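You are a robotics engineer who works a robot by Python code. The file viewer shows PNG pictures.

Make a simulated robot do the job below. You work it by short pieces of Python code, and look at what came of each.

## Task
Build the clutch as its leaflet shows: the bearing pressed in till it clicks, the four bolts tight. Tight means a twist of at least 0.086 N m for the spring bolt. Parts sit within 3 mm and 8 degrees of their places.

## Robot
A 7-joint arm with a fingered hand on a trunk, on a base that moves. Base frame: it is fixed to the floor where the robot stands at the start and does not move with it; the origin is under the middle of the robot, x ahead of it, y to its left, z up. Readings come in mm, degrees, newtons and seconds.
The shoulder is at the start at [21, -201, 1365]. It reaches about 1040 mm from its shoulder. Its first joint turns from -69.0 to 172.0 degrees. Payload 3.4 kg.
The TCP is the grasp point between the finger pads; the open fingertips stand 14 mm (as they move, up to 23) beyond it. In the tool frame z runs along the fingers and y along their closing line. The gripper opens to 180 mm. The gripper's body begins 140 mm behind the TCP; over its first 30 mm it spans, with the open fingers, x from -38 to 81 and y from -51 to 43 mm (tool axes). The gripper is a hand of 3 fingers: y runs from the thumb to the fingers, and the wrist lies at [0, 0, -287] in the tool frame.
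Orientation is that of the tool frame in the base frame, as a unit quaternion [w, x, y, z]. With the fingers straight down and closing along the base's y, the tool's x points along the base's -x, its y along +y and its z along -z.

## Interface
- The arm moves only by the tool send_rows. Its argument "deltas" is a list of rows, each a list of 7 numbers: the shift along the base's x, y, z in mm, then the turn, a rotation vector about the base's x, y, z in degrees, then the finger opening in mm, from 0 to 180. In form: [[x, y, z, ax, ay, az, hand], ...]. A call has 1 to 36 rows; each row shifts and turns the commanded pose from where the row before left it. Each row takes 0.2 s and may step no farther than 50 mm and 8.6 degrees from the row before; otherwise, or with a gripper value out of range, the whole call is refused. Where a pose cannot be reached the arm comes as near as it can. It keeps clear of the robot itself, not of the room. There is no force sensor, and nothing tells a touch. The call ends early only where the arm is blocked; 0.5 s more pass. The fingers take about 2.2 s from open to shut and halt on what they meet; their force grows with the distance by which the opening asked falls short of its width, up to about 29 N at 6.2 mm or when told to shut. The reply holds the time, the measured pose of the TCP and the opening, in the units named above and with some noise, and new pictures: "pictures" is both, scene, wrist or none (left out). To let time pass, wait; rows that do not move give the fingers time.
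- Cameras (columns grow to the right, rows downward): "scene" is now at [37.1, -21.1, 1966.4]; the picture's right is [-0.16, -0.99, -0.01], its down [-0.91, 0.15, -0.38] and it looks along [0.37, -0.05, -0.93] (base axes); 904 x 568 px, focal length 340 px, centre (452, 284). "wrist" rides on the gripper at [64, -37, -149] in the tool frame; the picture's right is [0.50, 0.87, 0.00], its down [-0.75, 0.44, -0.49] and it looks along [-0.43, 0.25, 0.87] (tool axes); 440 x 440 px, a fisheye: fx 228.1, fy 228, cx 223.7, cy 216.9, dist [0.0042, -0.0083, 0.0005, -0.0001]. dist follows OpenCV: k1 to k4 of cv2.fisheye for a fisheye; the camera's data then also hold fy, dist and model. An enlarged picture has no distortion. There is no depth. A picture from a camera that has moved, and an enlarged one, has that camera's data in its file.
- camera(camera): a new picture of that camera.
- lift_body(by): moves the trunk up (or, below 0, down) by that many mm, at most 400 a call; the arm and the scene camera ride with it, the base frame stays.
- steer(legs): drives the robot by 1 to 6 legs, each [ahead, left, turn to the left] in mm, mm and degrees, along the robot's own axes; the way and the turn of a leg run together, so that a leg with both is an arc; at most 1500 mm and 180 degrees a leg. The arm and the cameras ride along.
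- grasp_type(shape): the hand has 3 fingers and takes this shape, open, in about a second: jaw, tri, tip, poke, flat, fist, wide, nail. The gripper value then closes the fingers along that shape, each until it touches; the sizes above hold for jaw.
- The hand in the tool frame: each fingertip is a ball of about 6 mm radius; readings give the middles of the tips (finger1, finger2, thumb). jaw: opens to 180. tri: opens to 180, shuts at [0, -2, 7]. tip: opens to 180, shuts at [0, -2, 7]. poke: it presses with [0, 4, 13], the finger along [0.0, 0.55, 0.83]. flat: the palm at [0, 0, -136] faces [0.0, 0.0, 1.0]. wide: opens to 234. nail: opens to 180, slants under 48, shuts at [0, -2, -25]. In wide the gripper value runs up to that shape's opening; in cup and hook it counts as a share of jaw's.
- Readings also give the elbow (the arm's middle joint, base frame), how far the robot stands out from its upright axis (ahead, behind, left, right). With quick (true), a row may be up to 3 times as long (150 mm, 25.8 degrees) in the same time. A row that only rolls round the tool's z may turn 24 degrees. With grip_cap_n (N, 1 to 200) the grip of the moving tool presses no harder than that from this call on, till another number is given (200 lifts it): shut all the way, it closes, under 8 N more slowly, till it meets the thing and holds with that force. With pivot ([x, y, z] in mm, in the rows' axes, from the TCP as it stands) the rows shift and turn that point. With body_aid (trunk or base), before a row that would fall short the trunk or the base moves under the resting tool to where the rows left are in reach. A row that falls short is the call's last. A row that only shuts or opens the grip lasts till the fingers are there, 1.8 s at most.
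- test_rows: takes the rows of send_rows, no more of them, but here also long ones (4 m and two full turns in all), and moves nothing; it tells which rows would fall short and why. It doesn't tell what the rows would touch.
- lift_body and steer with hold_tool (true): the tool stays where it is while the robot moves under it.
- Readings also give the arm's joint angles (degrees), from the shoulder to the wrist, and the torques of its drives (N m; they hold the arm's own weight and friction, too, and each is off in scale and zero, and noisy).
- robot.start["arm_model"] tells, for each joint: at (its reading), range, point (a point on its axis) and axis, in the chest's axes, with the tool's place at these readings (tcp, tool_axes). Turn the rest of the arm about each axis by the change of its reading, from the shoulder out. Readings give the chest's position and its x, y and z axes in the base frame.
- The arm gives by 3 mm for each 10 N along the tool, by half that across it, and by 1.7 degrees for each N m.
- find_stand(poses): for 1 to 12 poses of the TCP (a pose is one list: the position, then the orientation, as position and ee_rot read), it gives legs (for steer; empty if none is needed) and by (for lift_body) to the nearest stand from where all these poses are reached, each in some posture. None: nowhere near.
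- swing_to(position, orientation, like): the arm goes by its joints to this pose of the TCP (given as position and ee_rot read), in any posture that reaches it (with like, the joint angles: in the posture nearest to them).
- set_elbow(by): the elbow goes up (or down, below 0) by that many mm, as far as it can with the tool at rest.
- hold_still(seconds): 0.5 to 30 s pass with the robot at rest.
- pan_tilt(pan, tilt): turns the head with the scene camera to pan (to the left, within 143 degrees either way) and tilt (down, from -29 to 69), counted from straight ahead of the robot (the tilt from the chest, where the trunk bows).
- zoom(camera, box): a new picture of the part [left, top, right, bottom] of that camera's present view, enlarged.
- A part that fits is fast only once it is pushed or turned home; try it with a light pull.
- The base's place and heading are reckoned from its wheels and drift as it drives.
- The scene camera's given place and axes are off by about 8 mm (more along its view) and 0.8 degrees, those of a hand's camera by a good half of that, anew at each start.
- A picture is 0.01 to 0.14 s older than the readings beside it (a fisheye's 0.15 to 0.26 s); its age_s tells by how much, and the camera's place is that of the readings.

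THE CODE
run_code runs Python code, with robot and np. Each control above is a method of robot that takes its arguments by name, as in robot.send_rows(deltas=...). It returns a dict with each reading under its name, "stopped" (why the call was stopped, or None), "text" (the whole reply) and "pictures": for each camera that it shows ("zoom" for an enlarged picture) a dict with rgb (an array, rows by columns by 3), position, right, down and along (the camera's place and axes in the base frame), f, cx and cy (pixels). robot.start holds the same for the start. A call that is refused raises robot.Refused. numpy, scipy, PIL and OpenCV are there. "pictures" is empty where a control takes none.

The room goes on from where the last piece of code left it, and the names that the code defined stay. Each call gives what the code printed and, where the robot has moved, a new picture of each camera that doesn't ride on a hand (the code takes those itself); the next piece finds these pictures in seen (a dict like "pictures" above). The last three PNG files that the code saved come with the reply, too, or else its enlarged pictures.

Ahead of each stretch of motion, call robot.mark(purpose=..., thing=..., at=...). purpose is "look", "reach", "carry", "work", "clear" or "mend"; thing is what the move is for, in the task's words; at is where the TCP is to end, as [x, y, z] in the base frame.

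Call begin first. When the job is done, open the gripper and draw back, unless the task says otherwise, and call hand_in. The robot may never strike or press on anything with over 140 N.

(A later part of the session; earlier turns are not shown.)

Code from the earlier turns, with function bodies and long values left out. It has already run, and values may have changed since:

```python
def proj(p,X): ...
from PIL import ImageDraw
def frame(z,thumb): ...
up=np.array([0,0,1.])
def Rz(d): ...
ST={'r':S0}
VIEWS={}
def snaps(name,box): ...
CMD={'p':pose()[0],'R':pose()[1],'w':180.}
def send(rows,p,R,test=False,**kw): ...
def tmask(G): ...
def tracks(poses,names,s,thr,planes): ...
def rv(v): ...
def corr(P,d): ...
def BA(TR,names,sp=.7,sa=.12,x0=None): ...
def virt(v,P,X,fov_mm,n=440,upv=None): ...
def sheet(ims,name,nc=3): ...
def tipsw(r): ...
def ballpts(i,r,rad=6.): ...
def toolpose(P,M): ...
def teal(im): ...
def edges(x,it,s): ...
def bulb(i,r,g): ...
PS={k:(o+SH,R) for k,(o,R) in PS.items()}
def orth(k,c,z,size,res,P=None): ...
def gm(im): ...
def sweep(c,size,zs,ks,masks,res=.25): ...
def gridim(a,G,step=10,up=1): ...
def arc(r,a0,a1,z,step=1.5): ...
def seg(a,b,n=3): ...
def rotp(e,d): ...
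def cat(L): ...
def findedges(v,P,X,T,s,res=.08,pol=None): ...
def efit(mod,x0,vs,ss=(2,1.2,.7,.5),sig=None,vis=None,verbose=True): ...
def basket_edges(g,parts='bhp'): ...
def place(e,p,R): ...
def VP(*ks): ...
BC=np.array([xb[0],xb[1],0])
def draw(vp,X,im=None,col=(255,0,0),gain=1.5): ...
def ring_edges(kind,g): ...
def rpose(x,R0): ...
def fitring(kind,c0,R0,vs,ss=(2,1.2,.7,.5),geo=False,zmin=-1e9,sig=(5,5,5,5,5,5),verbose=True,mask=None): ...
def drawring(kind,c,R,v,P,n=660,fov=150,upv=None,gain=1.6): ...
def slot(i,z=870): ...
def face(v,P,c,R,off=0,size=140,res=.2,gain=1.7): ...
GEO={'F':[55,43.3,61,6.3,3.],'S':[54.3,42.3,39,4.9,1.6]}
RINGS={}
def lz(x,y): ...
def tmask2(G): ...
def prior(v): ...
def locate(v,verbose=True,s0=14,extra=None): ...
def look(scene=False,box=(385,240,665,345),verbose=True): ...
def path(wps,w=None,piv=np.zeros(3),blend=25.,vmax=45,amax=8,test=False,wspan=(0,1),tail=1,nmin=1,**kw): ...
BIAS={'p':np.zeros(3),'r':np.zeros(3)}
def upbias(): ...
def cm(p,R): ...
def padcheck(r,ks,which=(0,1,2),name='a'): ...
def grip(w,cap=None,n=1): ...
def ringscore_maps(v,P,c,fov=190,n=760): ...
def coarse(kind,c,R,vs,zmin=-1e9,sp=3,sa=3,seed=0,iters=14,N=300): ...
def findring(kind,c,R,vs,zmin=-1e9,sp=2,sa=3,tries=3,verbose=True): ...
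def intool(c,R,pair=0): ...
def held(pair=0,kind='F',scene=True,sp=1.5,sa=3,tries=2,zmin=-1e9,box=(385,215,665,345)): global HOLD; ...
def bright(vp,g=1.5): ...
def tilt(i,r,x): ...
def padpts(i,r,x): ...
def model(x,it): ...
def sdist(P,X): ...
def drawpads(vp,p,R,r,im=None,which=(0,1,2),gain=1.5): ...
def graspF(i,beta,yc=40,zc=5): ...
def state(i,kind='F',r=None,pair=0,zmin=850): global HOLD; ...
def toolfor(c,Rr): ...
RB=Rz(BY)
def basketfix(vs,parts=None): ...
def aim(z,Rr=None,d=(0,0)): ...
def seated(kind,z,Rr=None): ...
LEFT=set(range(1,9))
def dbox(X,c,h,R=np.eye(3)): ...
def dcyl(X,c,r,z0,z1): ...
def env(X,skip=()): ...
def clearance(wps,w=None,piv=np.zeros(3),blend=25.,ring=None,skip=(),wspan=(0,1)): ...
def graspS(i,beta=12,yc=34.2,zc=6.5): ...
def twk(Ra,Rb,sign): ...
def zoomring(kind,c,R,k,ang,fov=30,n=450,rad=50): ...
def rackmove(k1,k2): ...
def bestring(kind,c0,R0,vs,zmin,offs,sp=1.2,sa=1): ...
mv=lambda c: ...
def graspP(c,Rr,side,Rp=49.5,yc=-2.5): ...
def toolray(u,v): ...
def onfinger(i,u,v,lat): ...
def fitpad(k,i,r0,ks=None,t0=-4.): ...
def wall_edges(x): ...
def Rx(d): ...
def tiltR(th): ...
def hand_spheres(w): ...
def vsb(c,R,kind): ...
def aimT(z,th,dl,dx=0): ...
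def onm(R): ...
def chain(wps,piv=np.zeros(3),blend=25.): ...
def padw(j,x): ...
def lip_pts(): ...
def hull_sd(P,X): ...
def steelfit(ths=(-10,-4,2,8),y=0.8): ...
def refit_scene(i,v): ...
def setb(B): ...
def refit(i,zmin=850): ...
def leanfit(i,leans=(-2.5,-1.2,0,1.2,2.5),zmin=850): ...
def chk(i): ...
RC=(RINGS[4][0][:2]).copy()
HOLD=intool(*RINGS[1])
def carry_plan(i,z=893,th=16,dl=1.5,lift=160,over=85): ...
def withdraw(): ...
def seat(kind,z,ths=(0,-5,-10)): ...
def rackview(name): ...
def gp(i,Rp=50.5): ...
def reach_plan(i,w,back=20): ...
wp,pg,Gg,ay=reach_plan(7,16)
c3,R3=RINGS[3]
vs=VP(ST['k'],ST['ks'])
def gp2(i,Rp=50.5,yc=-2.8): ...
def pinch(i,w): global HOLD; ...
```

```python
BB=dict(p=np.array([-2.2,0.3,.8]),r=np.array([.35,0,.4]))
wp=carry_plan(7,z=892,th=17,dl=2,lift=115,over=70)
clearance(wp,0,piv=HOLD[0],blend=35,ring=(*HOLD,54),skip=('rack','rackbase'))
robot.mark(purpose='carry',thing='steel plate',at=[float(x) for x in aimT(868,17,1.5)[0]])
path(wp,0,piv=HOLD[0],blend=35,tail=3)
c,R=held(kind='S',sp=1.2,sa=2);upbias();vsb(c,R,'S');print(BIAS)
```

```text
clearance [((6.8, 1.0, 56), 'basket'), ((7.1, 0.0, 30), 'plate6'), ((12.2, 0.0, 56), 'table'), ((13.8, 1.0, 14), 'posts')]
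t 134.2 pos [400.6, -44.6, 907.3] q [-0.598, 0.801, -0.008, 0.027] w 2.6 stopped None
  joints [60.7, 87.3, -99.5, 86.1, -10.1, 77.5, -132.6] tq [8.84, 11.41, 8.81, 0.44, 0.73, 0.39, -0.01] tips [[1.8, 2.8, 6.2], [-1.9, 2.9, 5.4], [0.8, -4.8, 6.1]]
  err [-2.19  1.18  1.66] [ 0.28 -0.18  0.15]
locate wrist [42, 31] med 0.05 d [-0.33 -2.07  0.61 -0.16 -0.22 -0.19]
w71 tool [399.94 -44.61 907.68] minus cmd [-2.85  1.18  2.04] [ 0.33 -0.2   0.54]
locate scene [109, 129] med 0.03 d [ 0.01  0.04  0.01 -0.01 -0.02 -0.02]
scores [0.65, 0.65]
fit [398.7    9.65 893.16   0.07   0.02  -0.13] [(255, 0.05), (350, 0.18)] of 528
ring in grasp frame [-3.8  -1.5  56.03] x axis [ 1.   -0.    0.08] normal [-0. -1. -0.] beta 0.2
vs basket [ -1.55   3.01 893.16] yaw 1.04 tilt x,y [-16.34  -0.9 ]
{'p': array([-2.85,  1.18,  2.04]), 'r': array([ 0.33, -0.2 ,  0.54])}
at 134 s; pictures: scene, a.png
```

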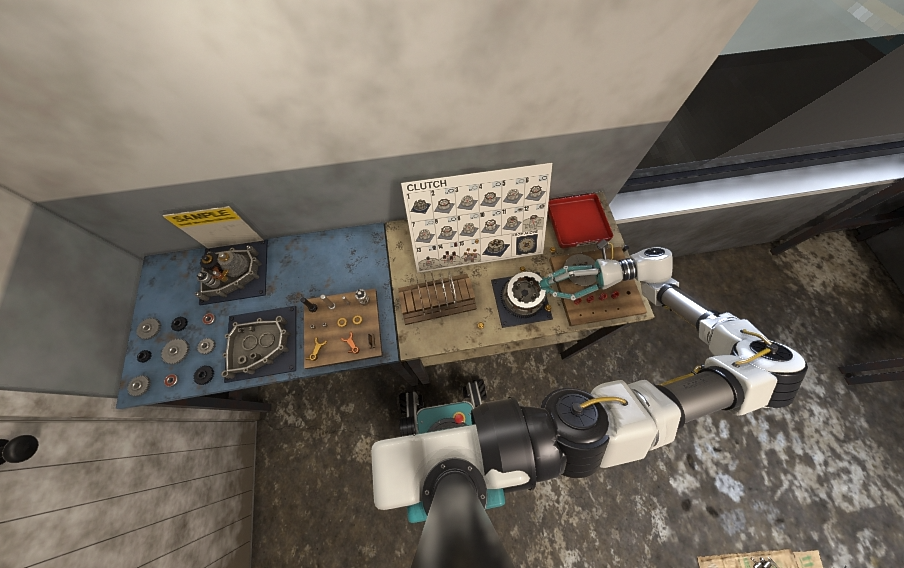

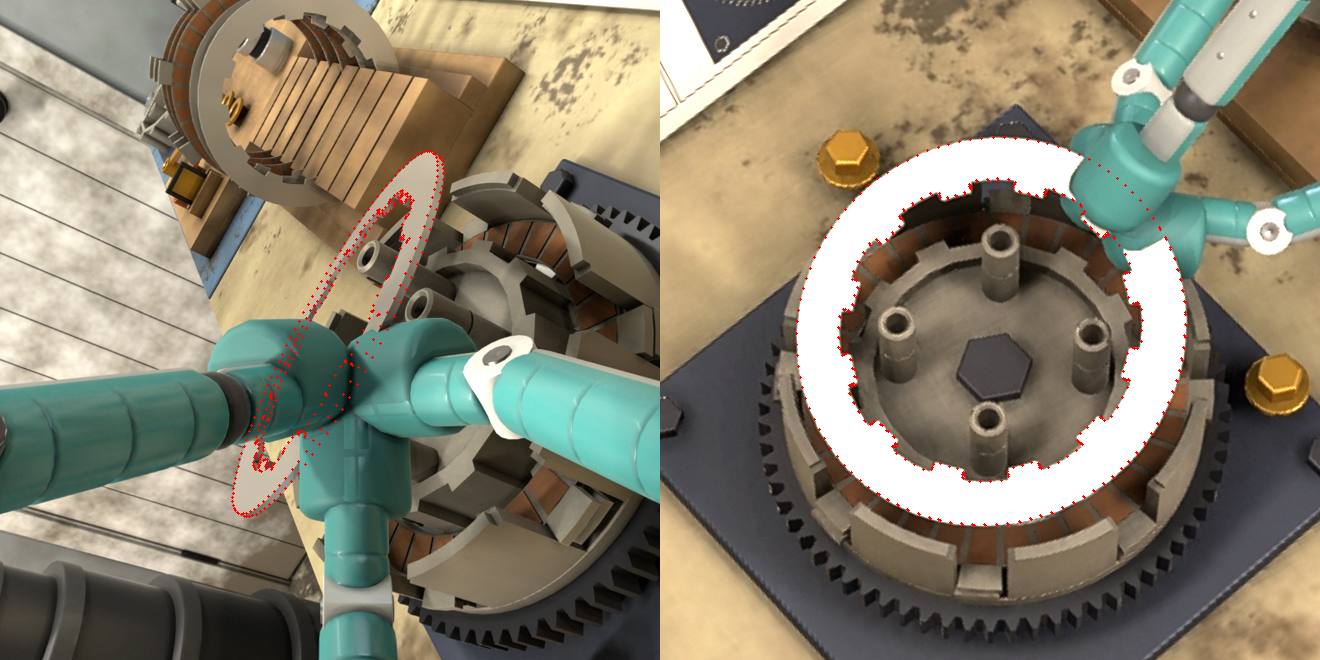

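```python
path([aimT(886,17,2.5),aimT(877,17,2.5)],0,piv=HOLD[0],blend=3,vmax=6,tail=3)
c,R=held(kind='S',sp=.6,sa=.8,tries=1);upbias();vsb(c,R,'S');print(BIAS)
```

```text
t 135.6 pos [400.2, -45.8, 892.2] q [-0.594, 0.804, -0.018, 0.028] w 2.6 stopped None
  joints [59.5, 86.9, -100.1, 85.9, -9.3, 76.0, -133.5] tq [8.9, 12.99, 8.69, 0.89, 0.79, 0.48, -0.03] tips [[1.8, 2.8, 6.2], [-1.9, 2.9, 5.4], [0.8, -4.8, 6.1]]
  err [-3.23  0.3   2.1 ] [ 0.39 -0.17  0.29]
locate wrist [41, 24] med 0.05 d [ 1.37 -0.79 -0.3  -0.28 -0.08 -0.18]
w72 tool [400.36 -44.41 892.54] minus cmd [-3.07  1.7   2.45] [ 0.47 -0.18  0.59]
locate scene [110, 129] med 0.03 d [-0.09 -0.06  0.04 -0.01 -0.02 -0.02]
scores [0.63]
fit [399.92   9.63 877.57   0.13   0.02  -0.02] [(243, 0.06), (354, 0.19)] of 528
ring in grasp frame [-3.87 -1.5  55.92] x axis [ 1.   -0.    0.08] normal [-0. -1. -0.] beta 0.1
vs basket [ -0.33   2.96 877.57] yaw 0.05 tilt x,y [-16.89  -0.02]
{'p': array([-3.07,  1.7 ,  2.45]), 'r': array([ 0.47, -0.18,  0.59])}
at 136 s; pictures: scene, a.png
```

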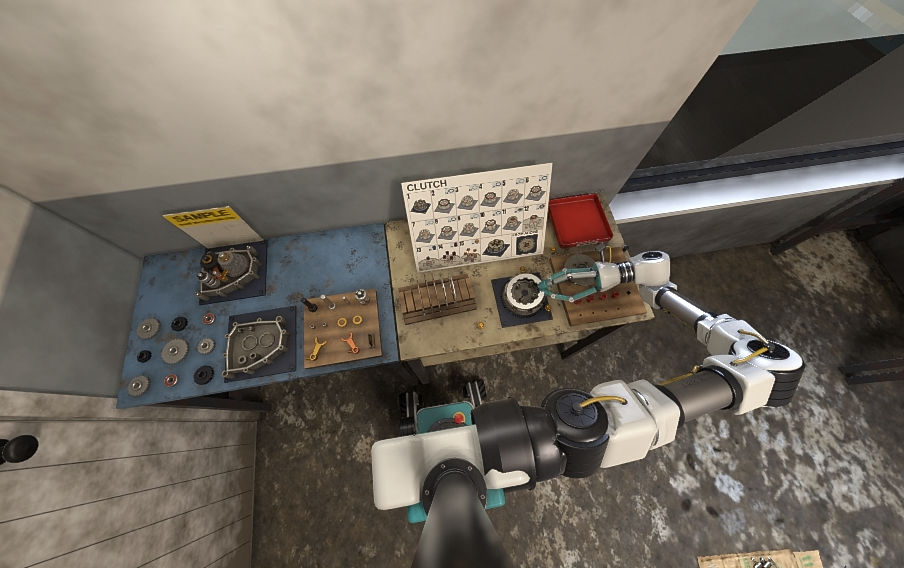

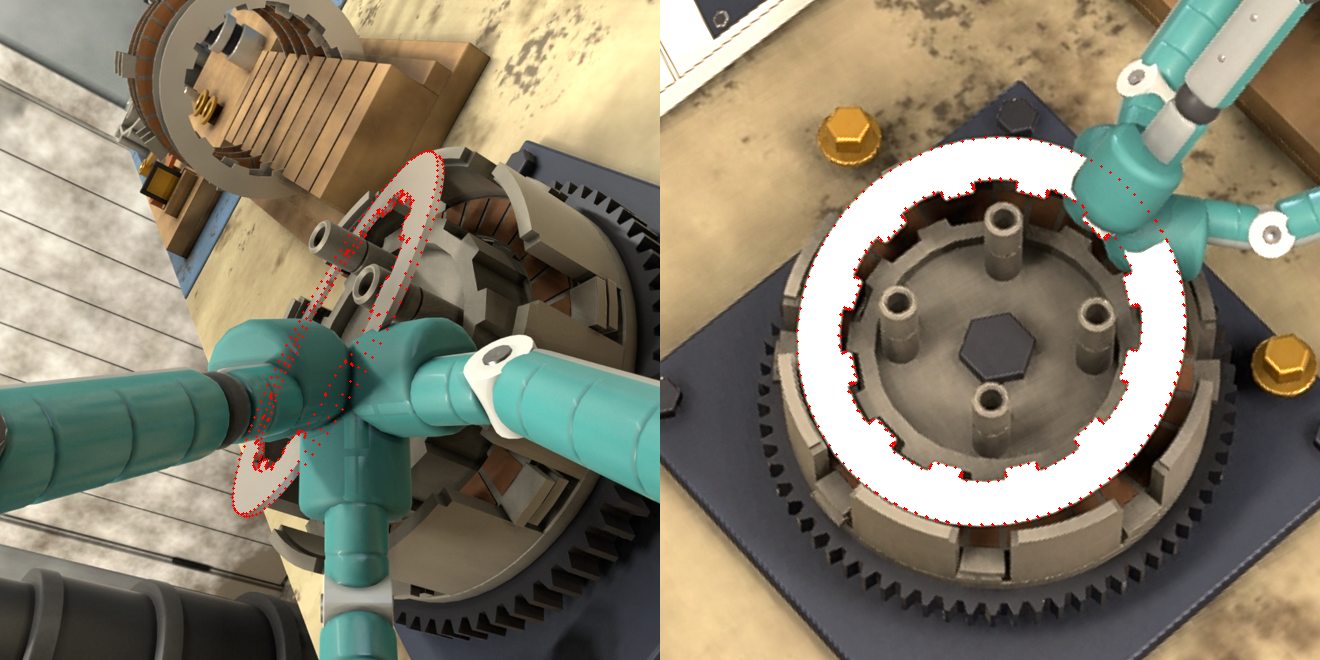

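```python
path([aimT(873,17,2.5),aimT(867.6,17,1.6)],0,piv=HOLD[0],blend=2,vmax=4,tail=3)
c,R=held(kind='S',sp=.6,sa=.8,tries=1);upbias();vsb(c,R,'S');print(BIAS)
```

```text
t 137.1 pos [400.3, -46.8, 882.5] q [-0.594, 0.804, -0.018, 0.028] w 2.6 stopped None
  joints [58.6, 85.9, -100.4, 84.7, -8.8, 76.1, -134.8] tq [8.84, 12.17, 8.5, 0.39, 0.75, 0.53, -0.06] tips [[1.8, 2.8, 6.2], [-1.9, 2.9, 5.4], [0.8, -4.8, 6.1]]
  err [-3.44  0.63  2.27] [ 0.5  -0.17  0.34]
locate wrist [37, 15] med 0.05 d [-0.18 -0.95  0.38 -0.25 -0.21 -0.22]
w73 tool [400.49 -45.43 882.5 ] minus cmd [-3.25  2.    2.27] [ 0.58 -0.17  0.63]
locate scene [106, 129] med 0.03 d [-0.14 -0.17  0.07 -0.01 -0.01 -0.02]
scores [0.57]
fit [400.19   8.5  867.61   0.07   0.04  -0.15] [(229, 0.05), (333, 0.19)] of 528
ring in grasp frame [-3.73 -1.55 55.8 ] x axis [ 1.   -0.    0.08] normal [-0. -1. -0.] beta 0.2
vs basket [ -0.09   1.82 867.61] yaw -0.09 tilt x,y [-16.87  -0.  ]
{'p': array([-3.25,  2.  ,  2.27]), 'r': array([ 0.58, -0.17,  0.63])}
at 137 s; pictures: scene, a.png
```

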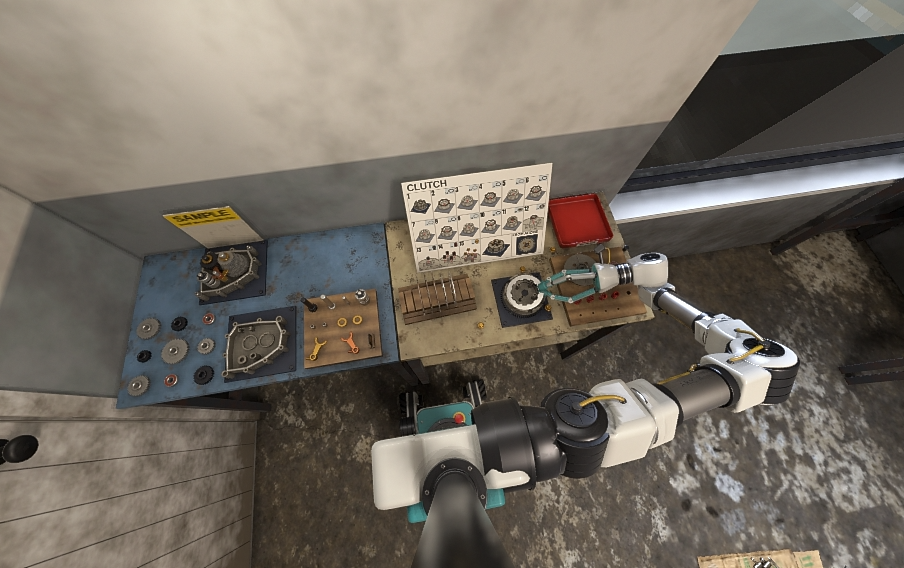

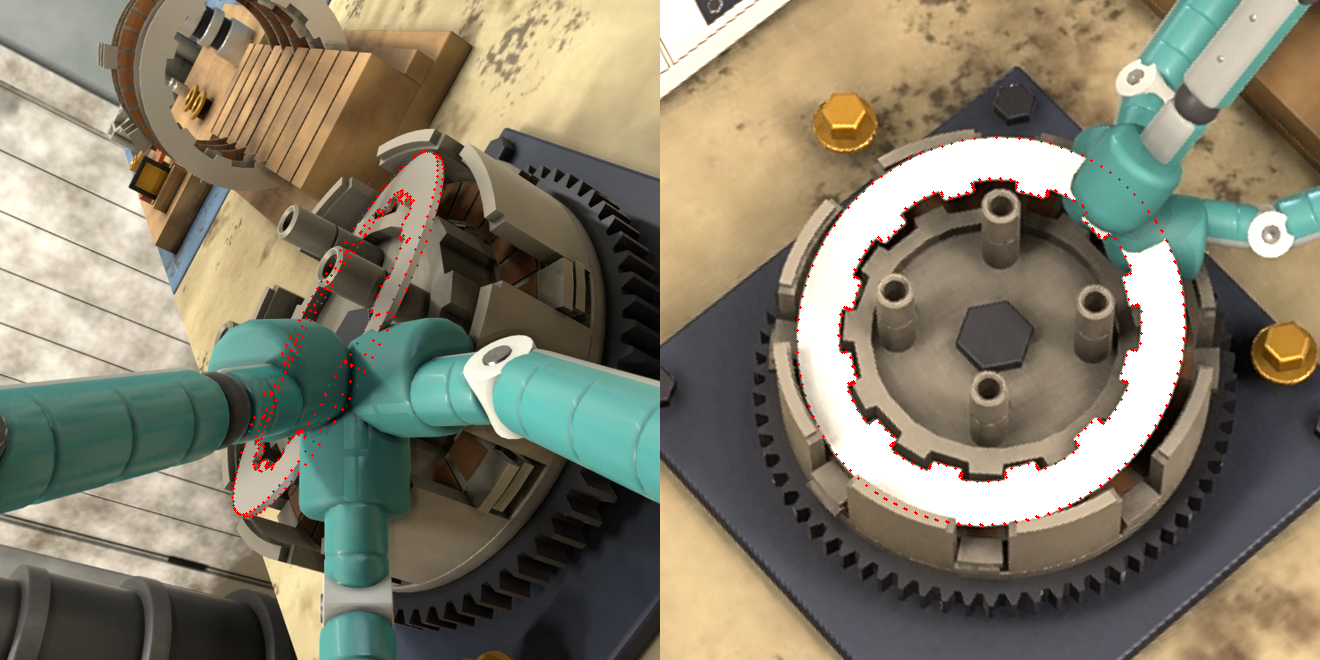

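```python
robot.mark(purpose='clear',thing='steel plate',at=[401,-91,908])
r=send([[0,0,0,0,0,0,11]],CMD['p'],CMD['R'])
withdraw();c,R=seat('S',849.9,(0,-5,-9))
```

```text
t 138.4 pos [400.4, -46.8, 882.7] q [-0.594, 0.804, -0.018, 0.028] w 10.1 stopped None
  joints [58.6, 85.9, -100.4, 84.7, -8.8, 76.2, -134.8] tq [9.02, 12.38, 8.15, 0.46, 0.53, 0.39, -0.02] tips [[5.5, 6.8, 7.0], [-5.0, 4.9, 4.5], [0.1, -7.8, 4.9]]
  err [-3.34  0.63  2.47] [ 0.5  -0.17  0.34]
t 139.6 pos [401.5, -93.8, 908.4] q [-0.59, 0.807, -0.019, 0.028] w 19.6 stopped None
  joints [59.5, 87.4, -97.9, 78.7, -10.1, 83.7, -132.6] tq [9.27, 13.42, 8.68, -0.08, 0.73, 0.46, -0.02] tips [[15.2, 7.5, 8.1], [-13.7, 7.6, 7.0], [-0.5, -15.3, 7.9]]
  err [-2.24 -0.37  2.17] [-0.07 -0.09  0.24]
fit [399.95   7.12 851.67   0.37  -0.34   0.3 ] [(268, 0.14)] of 528
vs basket [ -0.36   0.45 851.67] yaw 0.34 tilt x,y [0.1  0.33]
at 140 s; pictures: scene, a.png
```

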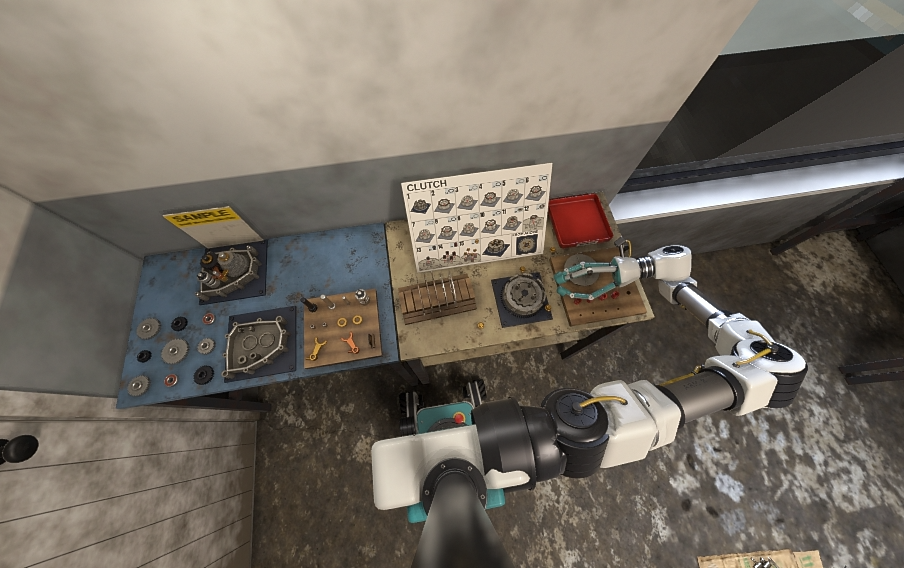

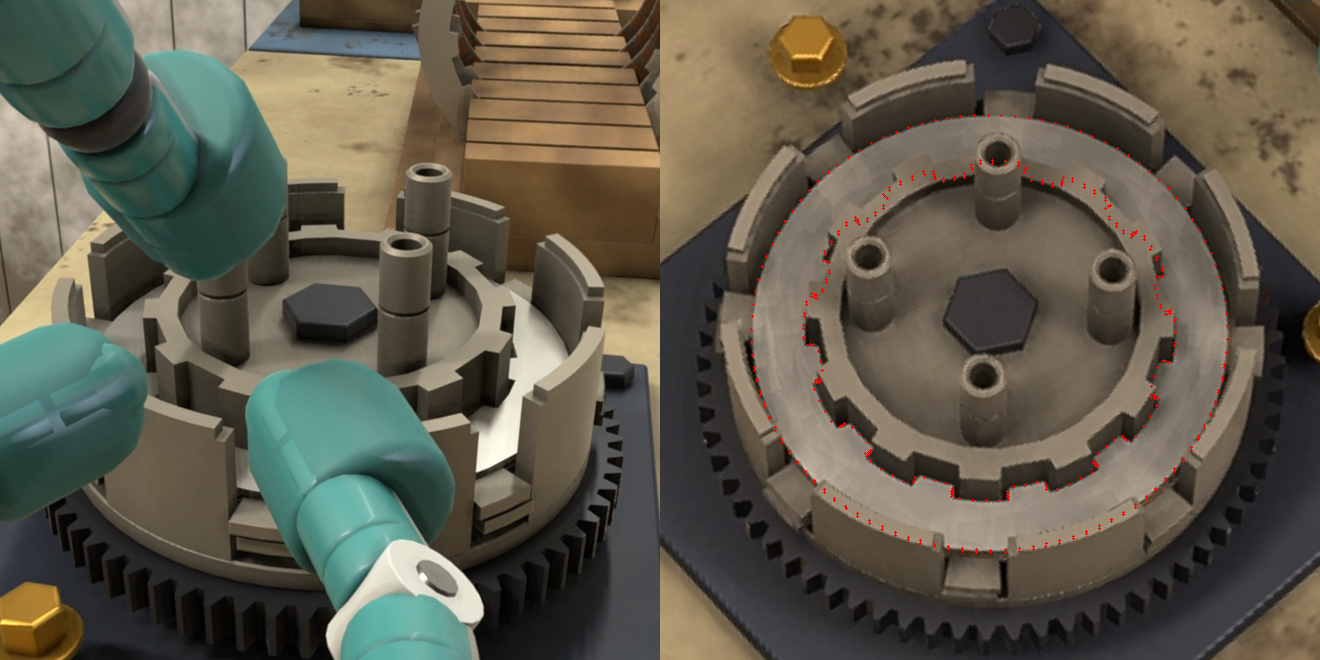

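```python
rackview('sr3')
def reach(i,w,back=19):
    pg,Gg,ay,_=gp2(i);setb(dict(p=np.array([-4.3,2.5,1.7]),r=np.array([.2,.05,.5])))
    wp=[(CMD['p']+[0,10,55],None),cm(pg-ay*back+[0,-25,55],Gg),cm(pg-ay*back,Gg)]
    clearance(wp,w,blend=30)
    robot.mark(purpose='reach',thing='friction plate' if i<5 else 'steel plate',at=[float(x) for x in pg])
    return wp
wp=reach(2,20)
```

```text
locate scene [72, 9] med 0.02 d [-0.39  0.11 -0.02 -0.   -0.   -0.02]
2 [435.14 316.57 873.2 ] [-0.08  1.    0.01] [0.27 0.03 0.  ]
3 [437.45 291.73 873.2 ] [-0.08  1.   -0.01] [0.13 0.02 0.  ]
4 [441.21 268.96 873.21] [-0.07  1.    0.01] [2.07 1.17 0.01]
5 [442.46 245.39 867.2 ] [-0.08  1.   -0.03] [-0.66 -0.09 -0.  ]
6 [442.77 220.23 867.2 ] [-0.08  1.    0.  ] [-0.22  0.1  -0.  ]
clearance [((6.0, 1.0, 14), 'plate2'), ((8.3, 1.0, 0), 'plate3')]
at 140 s; pictures: a.png
```

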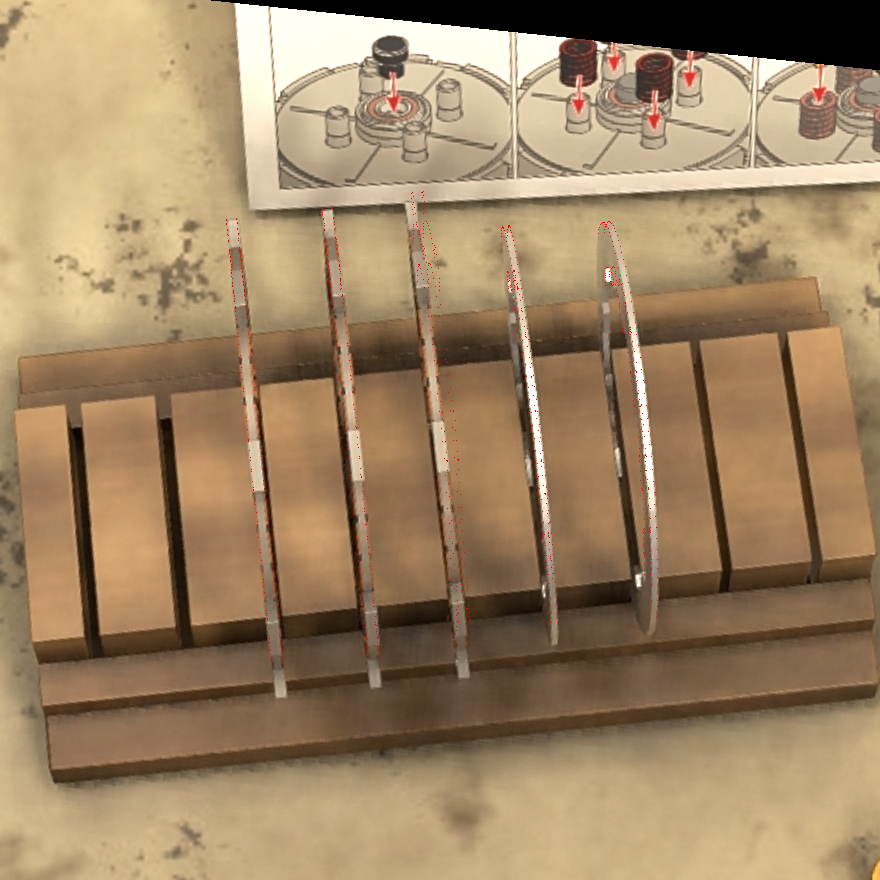

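```python
path(wp,20,blend=30,tail=3)
look(True);upbias();print(BIAS)
leanfit(2,(-1.5,0,1.5))
```

```text
t 143.1 pos [409.3, 311.0, 944.9] q [-0.008, 0.98, 0.039, 0.195] w 19.1 stopped None
  joints [93.5, 25.0, -86.2, 126.8, -110.0, 95.8, 5.8] tq [19.24, 0.22, 9.21, 0.22, 0.53, -0.12, -0.08] tips [[15.2, 7.5, 8.1], [-13.7, 8.1, 8.2], [-0.5, -15.3, 7.9]]
  err [-1.11  2.1   2.76] [0.22 0.11 0.25]
locate wrist [66, 38] med 0.05 d [-2.75  1.66 -0.35  0.11  0.09 -0.47]
w75 tool [406.29 312.6  945.25] minus cmd [-4.12  3.71  3.1 ] [ 0.26 -0.    0.74]
locate scene [134, 5] med 0.03 d [ 0.27  0.1  -0.04 -0.   -0.03 -0.01]
{'p': array([-4.12,  3.71,  3.1 ]), 'r': array([ 0.26, -0.  ,  0.74])}
-1.5 [435.01 316.39 873.21] lean -0.08 0.26
0 [435.03 316.38 873.13] lean -0.07 0.26
1.5 [435.01 316.4  873.32] lean -0.09 0.26
ring in grasp frame [-0.96 -1.18 77.53] x axis [1.   0.01 0.  ] normal [ 0.01 -1.    0.01] beta 0.3
at 143 s; pictures: scene, a.png
```

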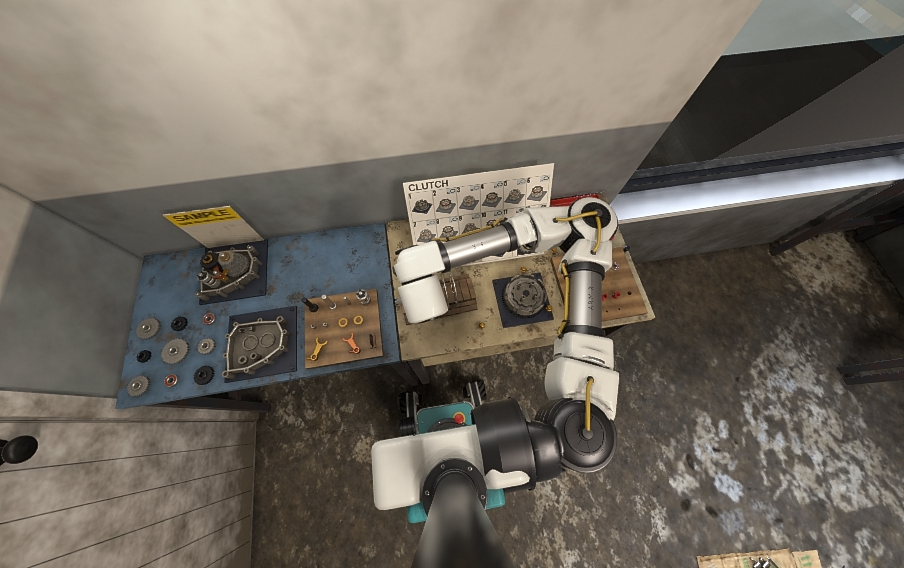

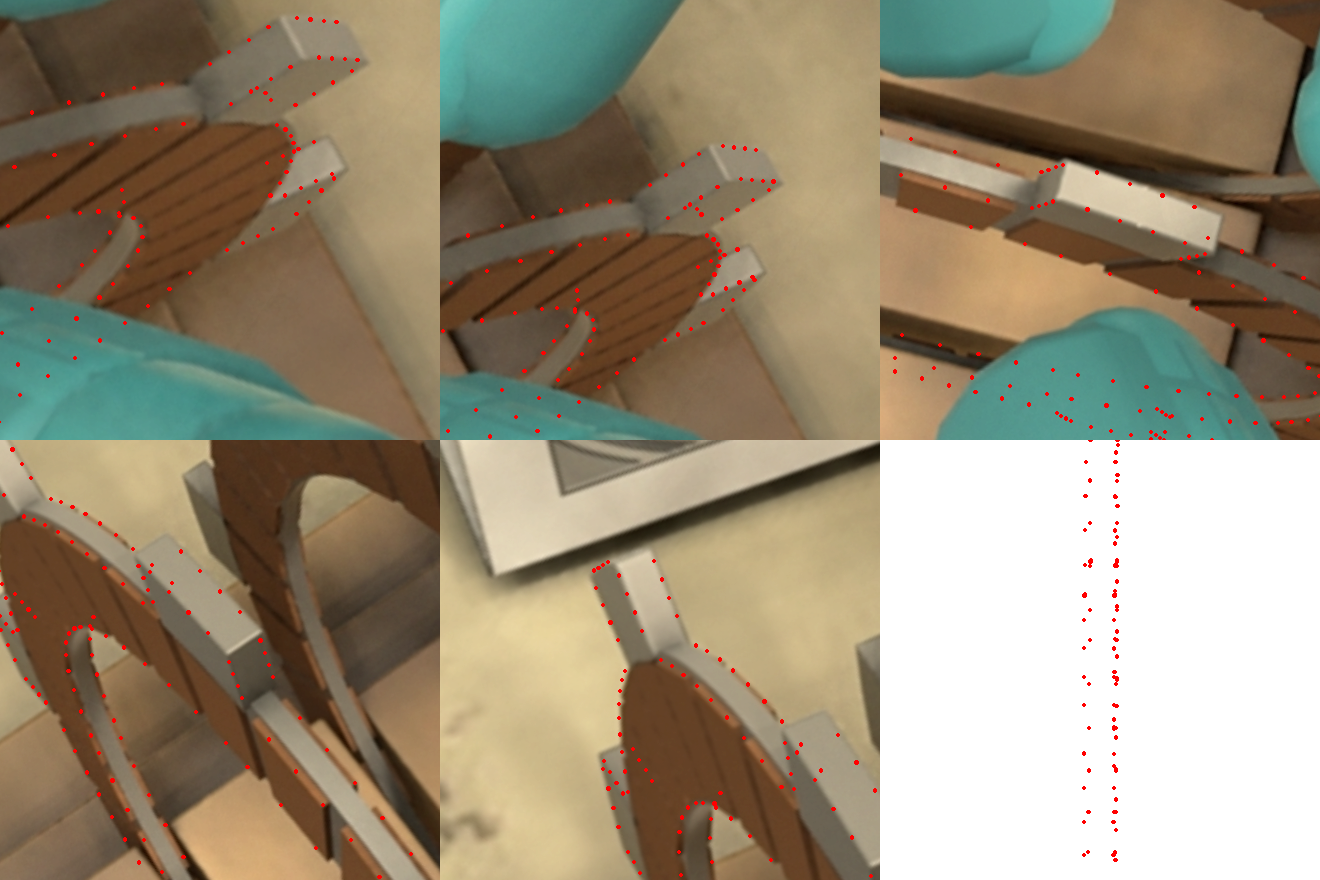

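```python
pinch(2,20)
assert abs(HOLD[0][1]+2)<2.5 and abs(HOLD[0][2]-57)<2.5 and ST['r']['width']<5
wp=carry_plan(2,z=892,th=16,dl=1.5,lift=160,over=85)
clearance(wp,0,piv=HOLD[0],blend=35,ring=(*HOLD,61.9),skip=('rack','rackbase'))
robot.mark(purpose='carry',thing='friction plate',at=[float(x) for x in aimT(868.5,16,1)[0]])
path(wp,0,piv=HOLD[0],blend=35,tail=3)
c,R=held(kind='F',sp=1.2,sa=2);upbias();vsb(c,R,'F');print(BIAS)
```

```text
t 144.2 pos [415.1, 309.9, 924.0] q [-0.008, 0.98, 0.034, 0.195] w 19.1 stopped None
  joints [91.7, 25.4, -87.9, 126.1, -112.8, 94.5, 5.5] tq [19.3, 0.56, 9.1, 0.64, 0.37, -0.17, -0.08] tips [[15.2, 7.5, 8.1], [-13.7, 8.1, 8.2], [-0.5, -15.3, 7.9]]
  err [-2.25  1.8   0.7 ] [0.4  0.08 0.1 ]
t 145.5 pos [415.2, 309.8, 923.8] q [-0.008, 0.98, 0.034, 0.195] w 3.7 stopped None
  joints [91.7, 25.5, -87.9, 126.1, -112.8, 94.5, 5.5] tq [19.73, -0.04, 9.31, 0.67, 0.48, -0.07, -0.02] tips [[4.0, 2.4, 6.2], [-2.9, 3.0, 6.1], [-0.2, -6.1, 5.7]]
  err [-2.15  1.7   0.5 ] [0.4  0.08 0.1 ]
locate wrist [63, 32] med 0.05 d [-2.2   0.15 -1.91  0.07  0.01 -0.41]
w76 tool [412.55 311.4  924.96] minus cmd [-4.8   3.29  1.66] [0.4  0.08 0.57]
ring in grasp frame [ 1.27 -3.11 56.44] x axis [ 1. -0. -0.] normal [-0. -1.  0.] beta 0.2
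locate wrist [63, 32] med 0.05 d [-2.2   0.15 -1.92  0.07  0.01 -0.41]
w77 tool [412.55 311.4  924.97] minus cmd [-4.8   3.29  1.66] [0.4  0.08 0.57]
scores [0.58, 0.58, 0.58]
fit [434.01 315.93 873.27   0.03   0.01   0.06] [(187, 0.14)] of 464
ring in grasp frame [ 0.3  -2.71 56.1 ] x axis [1.   0.   0.02] normal [ 0. -1. -0.] beta 0.1
moved [-0.99 -0.48 -0.05]
clearance [((1.3, 0.0, 2), 'plate3'), ((5.5, 1.0, 56), 'basket'), ((9.0, 0.0, 58), 'table'), ((13.8, 1.0, 14), 'posts'), ((22.5, 0.0, 6), 'plate4')]
t 149.5 pos [399.5, -46.3, 905.0] q [-0.599, 0.8, 0.001, 0.006] w 3.6 stopped None
  joints [55.1, 85.6, -92.9, 83.5, -12.0, 80.5, -130.8] tq [10.12, 14.35, 8.97, 0.75, 0.73, 0.37, -0.01] tips [[4.0, 2.4, 6.2], [-2.9, 3.0, 6.1], [-0.2, -6.1, 5.7]]
  err [-2.61  0.47  0.86] [ 0.09 -0.22  0.06]
locate wrist [44, 19] med 0.04 d [-0.54 -0.4   0.08 -0.16 -0.16 -0.2 ]
w78 tool [399.2  -45.38 905.22] minus cmd [-2.91  1.39  1.08] [ 0.28 -0.26  0.35]
locate scene [109, 129] med 0.03 d [-0.03  0.01  0.08 -0.   -0.02 -0.02]
scores [0.64, 0.64]
fit [399.06   8.67 892.52   0.04  -0.01   0.  ] [(250, 0.11), (298, 0.16)] of 464
ring in grasp frame [-0.32 -2.84 55.45] x axis [ 1.   -0.02  0.03] normal [-0.02 -1.   -0.02] beta 1.4
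vs basket [ -1.22   2.02 892.52] yaw 0.74 tilt x,y [-14.79  -1.52]
{'p': array([-2.91,  1.39,  1.08]), 'r': array([ 0.28, -0.26,  0.35])}
at 150 s; pictures: scene, a.png
```

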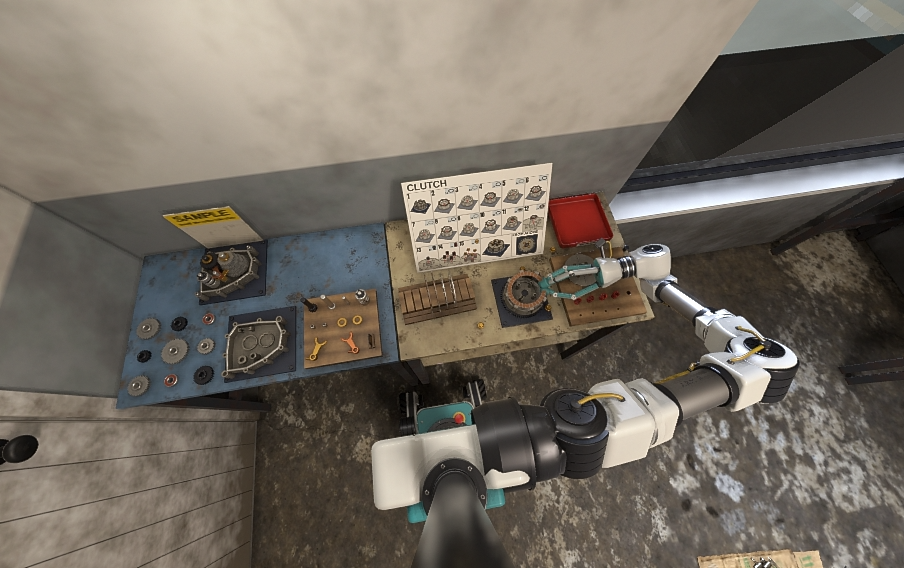

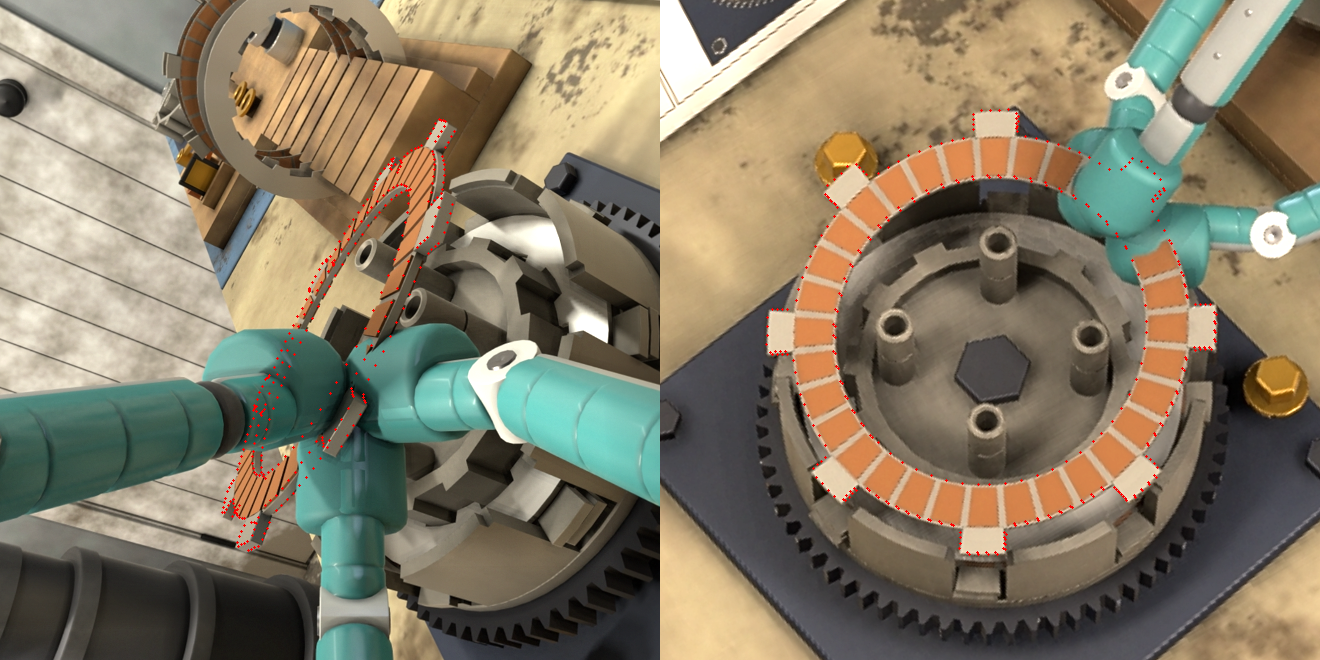

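```python
path([aimT(887.5,16,1.4),aimT(876,16,1.3)],0,piv=HOLD[0],blend=2,vmax=6,tail=3)
c,R=held(kind='F',sp=.6,sa=.8,tries=1);upbias();vsb(c,R,'F');print(BIAS)
```

```text
t 151.0 pos [401.4, -45.0, 890.9] q [-0.592, 0.806, -0.013, 0.001] w 3.6 stopped None
  joints [54.4, 84.8, -93.1, 82.7, -12.3, 79.4, -129.9] tq [9.38, 13.49, 8.76, 0.49, 0.78, 0.44, -0.01] tips [[4.0, 2.4, 6.2], [-2.9, 3.0, 6.1], [-0.2, -6.1, 5.7]]
  err [-1.38  2.18  2.12] [ 0.27 -0.09  0.04]
locate wrist [41, 11] med 0.05 d [ 0.54 -1.66 -0.04 -0.32 -0.13 -0.2 ]
w79 tool [400.9  -45.55 890.76] minus cmd [-1.87  1.62  1.98] [0.32 0.01 0.47]
locate scene [111, 129] med 0.03 d [ 0.03 -0.02  0.09 -0.01 -0.02 -0.02]
scores [0.63]
fit [401.33   8.08 877.1    0.09   0.02   0.06] [(230, 0.12), (298, 0.16)] of 464
ring in grasp frame [-0.14 -2.97 55.27] x axis [ 1.   -0.02  0.03] normal [-0.02 -1.   -0.02] beta 1.4
vs basket [  1.04   1.38 877.1 ] yaw 0.1 tilt x,y [-15.98   0.25]
{'p': array([-1.87,  1.62,  1.98]), 'r': array([0.32, 0.01, 0.47])}
at 151 s; pictures: scene, a.png
```

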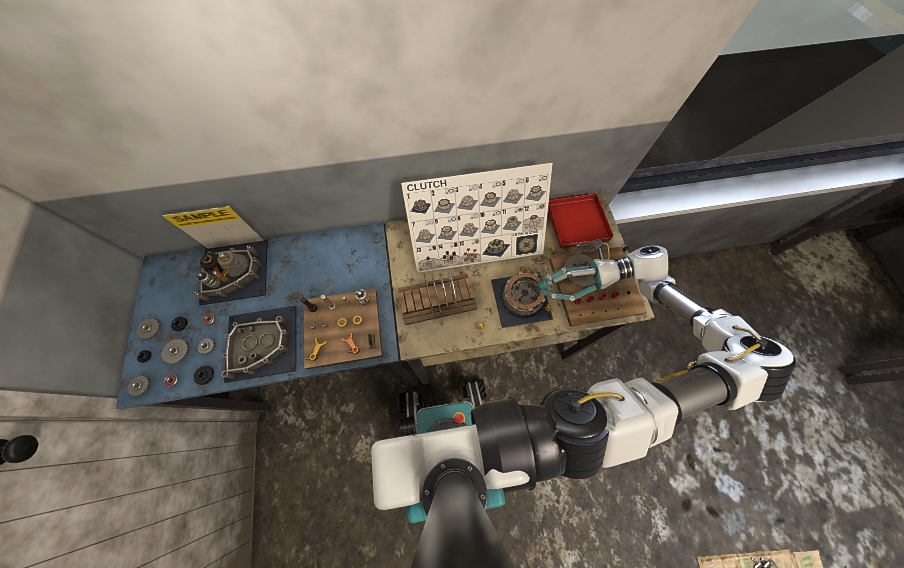

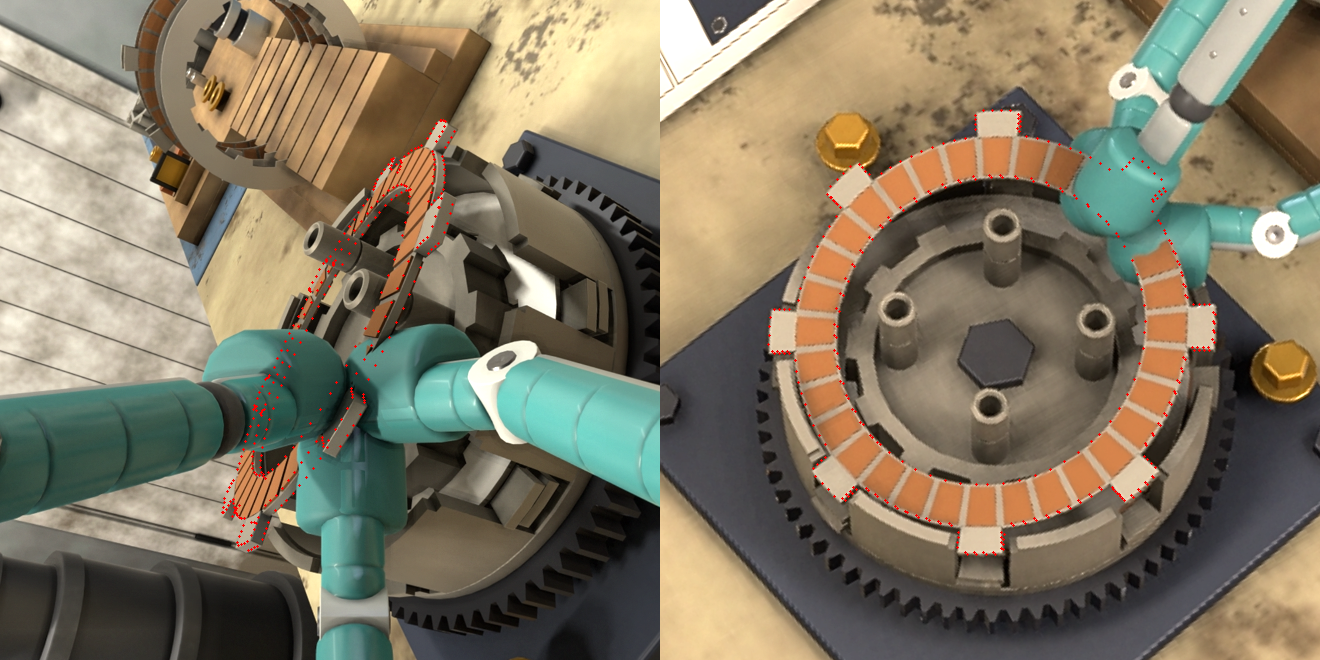

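```python
def finish(kind,zs,th,dls,ztop,name):
    path([aimT(z,th,dl) for z,dl in zip(zs,dls)],0,piv=HOLD[0],blend=2,vmax=4,tail=3)
    c,R=held(kind=kind,sp=.6,sa=.8,tries=1);upbias();vsb(c,R,kind)
    e=RB.T@(c-BC)-[0,dls[-1],zs[-1]];tl=np.degrees(np.arcsin(abs((RB.T@R[:,2])[1])))
    if abs(e[0])>.9 or abs(e[1])>.9 or abs(e[2])>1.3 or abs(tl-th)>1.5: print('not letting go',e,tl);return False
    robot.mark(purpose='clear',thing=name,at=[float(x) for x in ST['p']+[0,-46,26]])
    send([[0,0,0,0,0,0,12 if kind=='F' else 11]],CMD['p'],CMD['R'])
    withdraw();seat(kind,ztop-(1.5 if kind=='F' else .8),(0,-4,-8));return True
finish('F',(873,868.8),16,(1.1,.9),853.7,'friction plate')
```

```text
t 152.5 pos [399.4, -46.5, 882.8] q [-0.591, 0.806, -0.01, 0.002] w 3.6 stopped None
  joints [53.5, 84.4, -93.3, 82.3, -12.0, 79.1, -131.4] tq [9.21, 13.51, 8.49, 0.51, 0.75, 0.39, -0.08] tips [[4.0, 2.4, 6.2], [-2.9, 3.0, 6.1], [-0.2, -6.1, 5.7]]
  err [-2.22  1.17  2.31] [ 0.19 -0.11  0.31]
locate wrist [36, 4] med 0.03 d [ 0.77  0.33  0.55 -0.25 -0.03 -0.23]
w80 tool [399.45 -45.78 882.71] minus cmd [-2.17  1.89  2.22] [ 0.3  -0.17  0.54]
locate scene [108, 129] med 0.03 d [-0.03 -0.1   0.1  -0.01 -0.02 -0.02]
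scores [0.55]
fit [400.01   7.9  869.01   0.22   0.07   0.14] [(222, 0.11), (273, 0.16)] of 464
ring in grasp frame [-0.11 -2.98 55.32] x axis [ 1.   -0.02  0.03] normal [-0.02 -1.   -0.02] beta 1.4
vs basket [ -0.28   1.22 869.01] yaw -0.01 tilt x,y [-16.03  -0.12]
t 154.0 pos [399.4, -46.5, 883.0] q [-0.592, 0.806, -0.01, 0.002] w 10.6 stopped None
  joints [53.5, 84.4, -93.3, 82.2, -12.0, 79.2, -131.4] tq [9.68, 14.21, 8.26, 0.37, 0.64, 0.35, -0.05] tips [[8.4, 4.4, 6.1], [-5.6, 4.8, 7.0], [-0.2, -8.8, 4.8]]
  err [-2.22  1.17  2.51] [ 0.28 -0.11  0.31]
t 155.4 pos [399.6, -91.1, 907.9] q [-0.592, 0.806, -0.01, 0.001] w 20.3 stopped None
  joints [54.3, 85.5, -91.3, 76.2, -12.7, 86.9, -130.2] tq [9.82, 14.9, 8.82, -0.2, 0.87, 0.49, -0.02] tips [[14.5, 7.7, 7.0], [-15.0, 8.3, 7.0], [-0.1, -15.9, 7.3]]
  err [-2.02  2.57  1.41] [ 0.29 -0.01  0.38]
fit [399.84   6.36 852.31  -0.48   0.29  -0.34] [(272, 0.17)] of 464
vs basket [ -0.48  -0.31 852.31] yaw 0.37 tilt x,y [-0.27 -0.07]
at 155 s; pictures: scene, a.png
```

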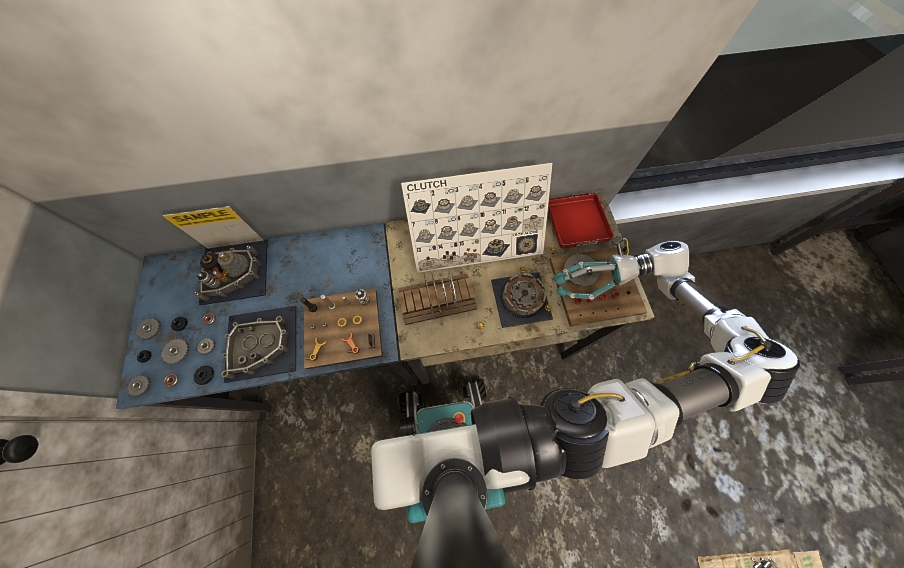

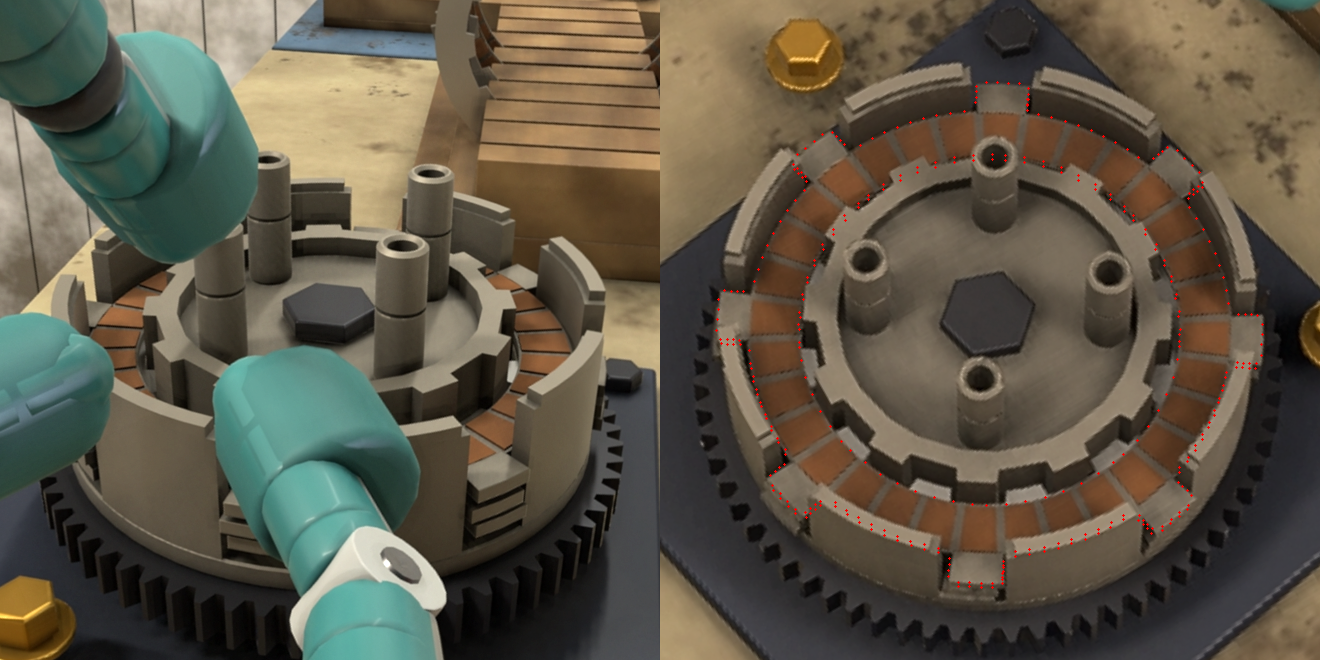

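```python
rackview('sr4')
wp=reach(6,15)
path(wp,15,blend=30,tail=3)
look(True);upbias();print(BIAS)
leanfit(6,(-1.5,0,1.5))
```

```text
locate scene [72, 9] med 0.01 d [-0.48 -0.12  0.08 -0.02  0.   -0.02]
3 [437.62 291.72 873.2 ] [-0.08  1.   -0.01] [ 0.17 -0.01  0.  ]
4 [443.09 269.11 873.2 ] [-0.07  1.    0.01] [1.88 0.15 0.  ]
5 [440.59 245.46 867.2 ] [-0.08  1.   -0.03] [-1.86  0.07 -0.  ]
6 [442.84 220.23 867.2 ] [-0.08  1.    0.  ] [ 0.08  0.   -0.  ]
clearance [((11.3, 1.0, 28), 'plate6'), ((14.6, 1.0, 28), 'plate5')]
t 158.7 pos [435.9, 215.7, 942.8] q [-0.002, 0.997, 0.037, 0.06] w 15.8 stopped None
  joints [90.4, 41.3, -82.4, 117.5, -96.1, 94.1, -18.5] tq [19.71, -0.02, 9.8, 0.77, 0.67, -0.2, -0.03] tips [[10.9, 7.0, 7.3], [-12.2, 6.8, 7.5], [0.7, -12.5, 6.9]]
  err [-2.14  1.5   1.38] [0.16 0.19 0.14]
locate wrist [63, 34] med 0.05 d [-0.33  1.48 -0.74 -0.04  0.11 -0.33]
w82 tool [434.35 217.47 943.82] minus cmd [-3.69  3.27  2.4 ] [0.08 0.21 0.43]
locate scene [123, 31] med 0.02 d [-0.06 -0.07  0.03 -0.01 -0.02 -0.02]
{'p': array([-3.69,  3.27,  2.4 ]), 'r': array([0.08, 0.21, 0.43])}
-1.5 [442.8  220.16 867.27] lean 0.03 0.42
0 [442.8  220.16 867.26] lean 0.03 0.42
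1.5 [442.8  220.16 867.27] lean 0.03 0.42
ring in grasp frame [-0.57 -2.16 77.03] x axis [ 0.87 -0.    0.49] normal [-0. -1. -0.] beta 0.1
at 159 s; pictures: scene, a.png
```

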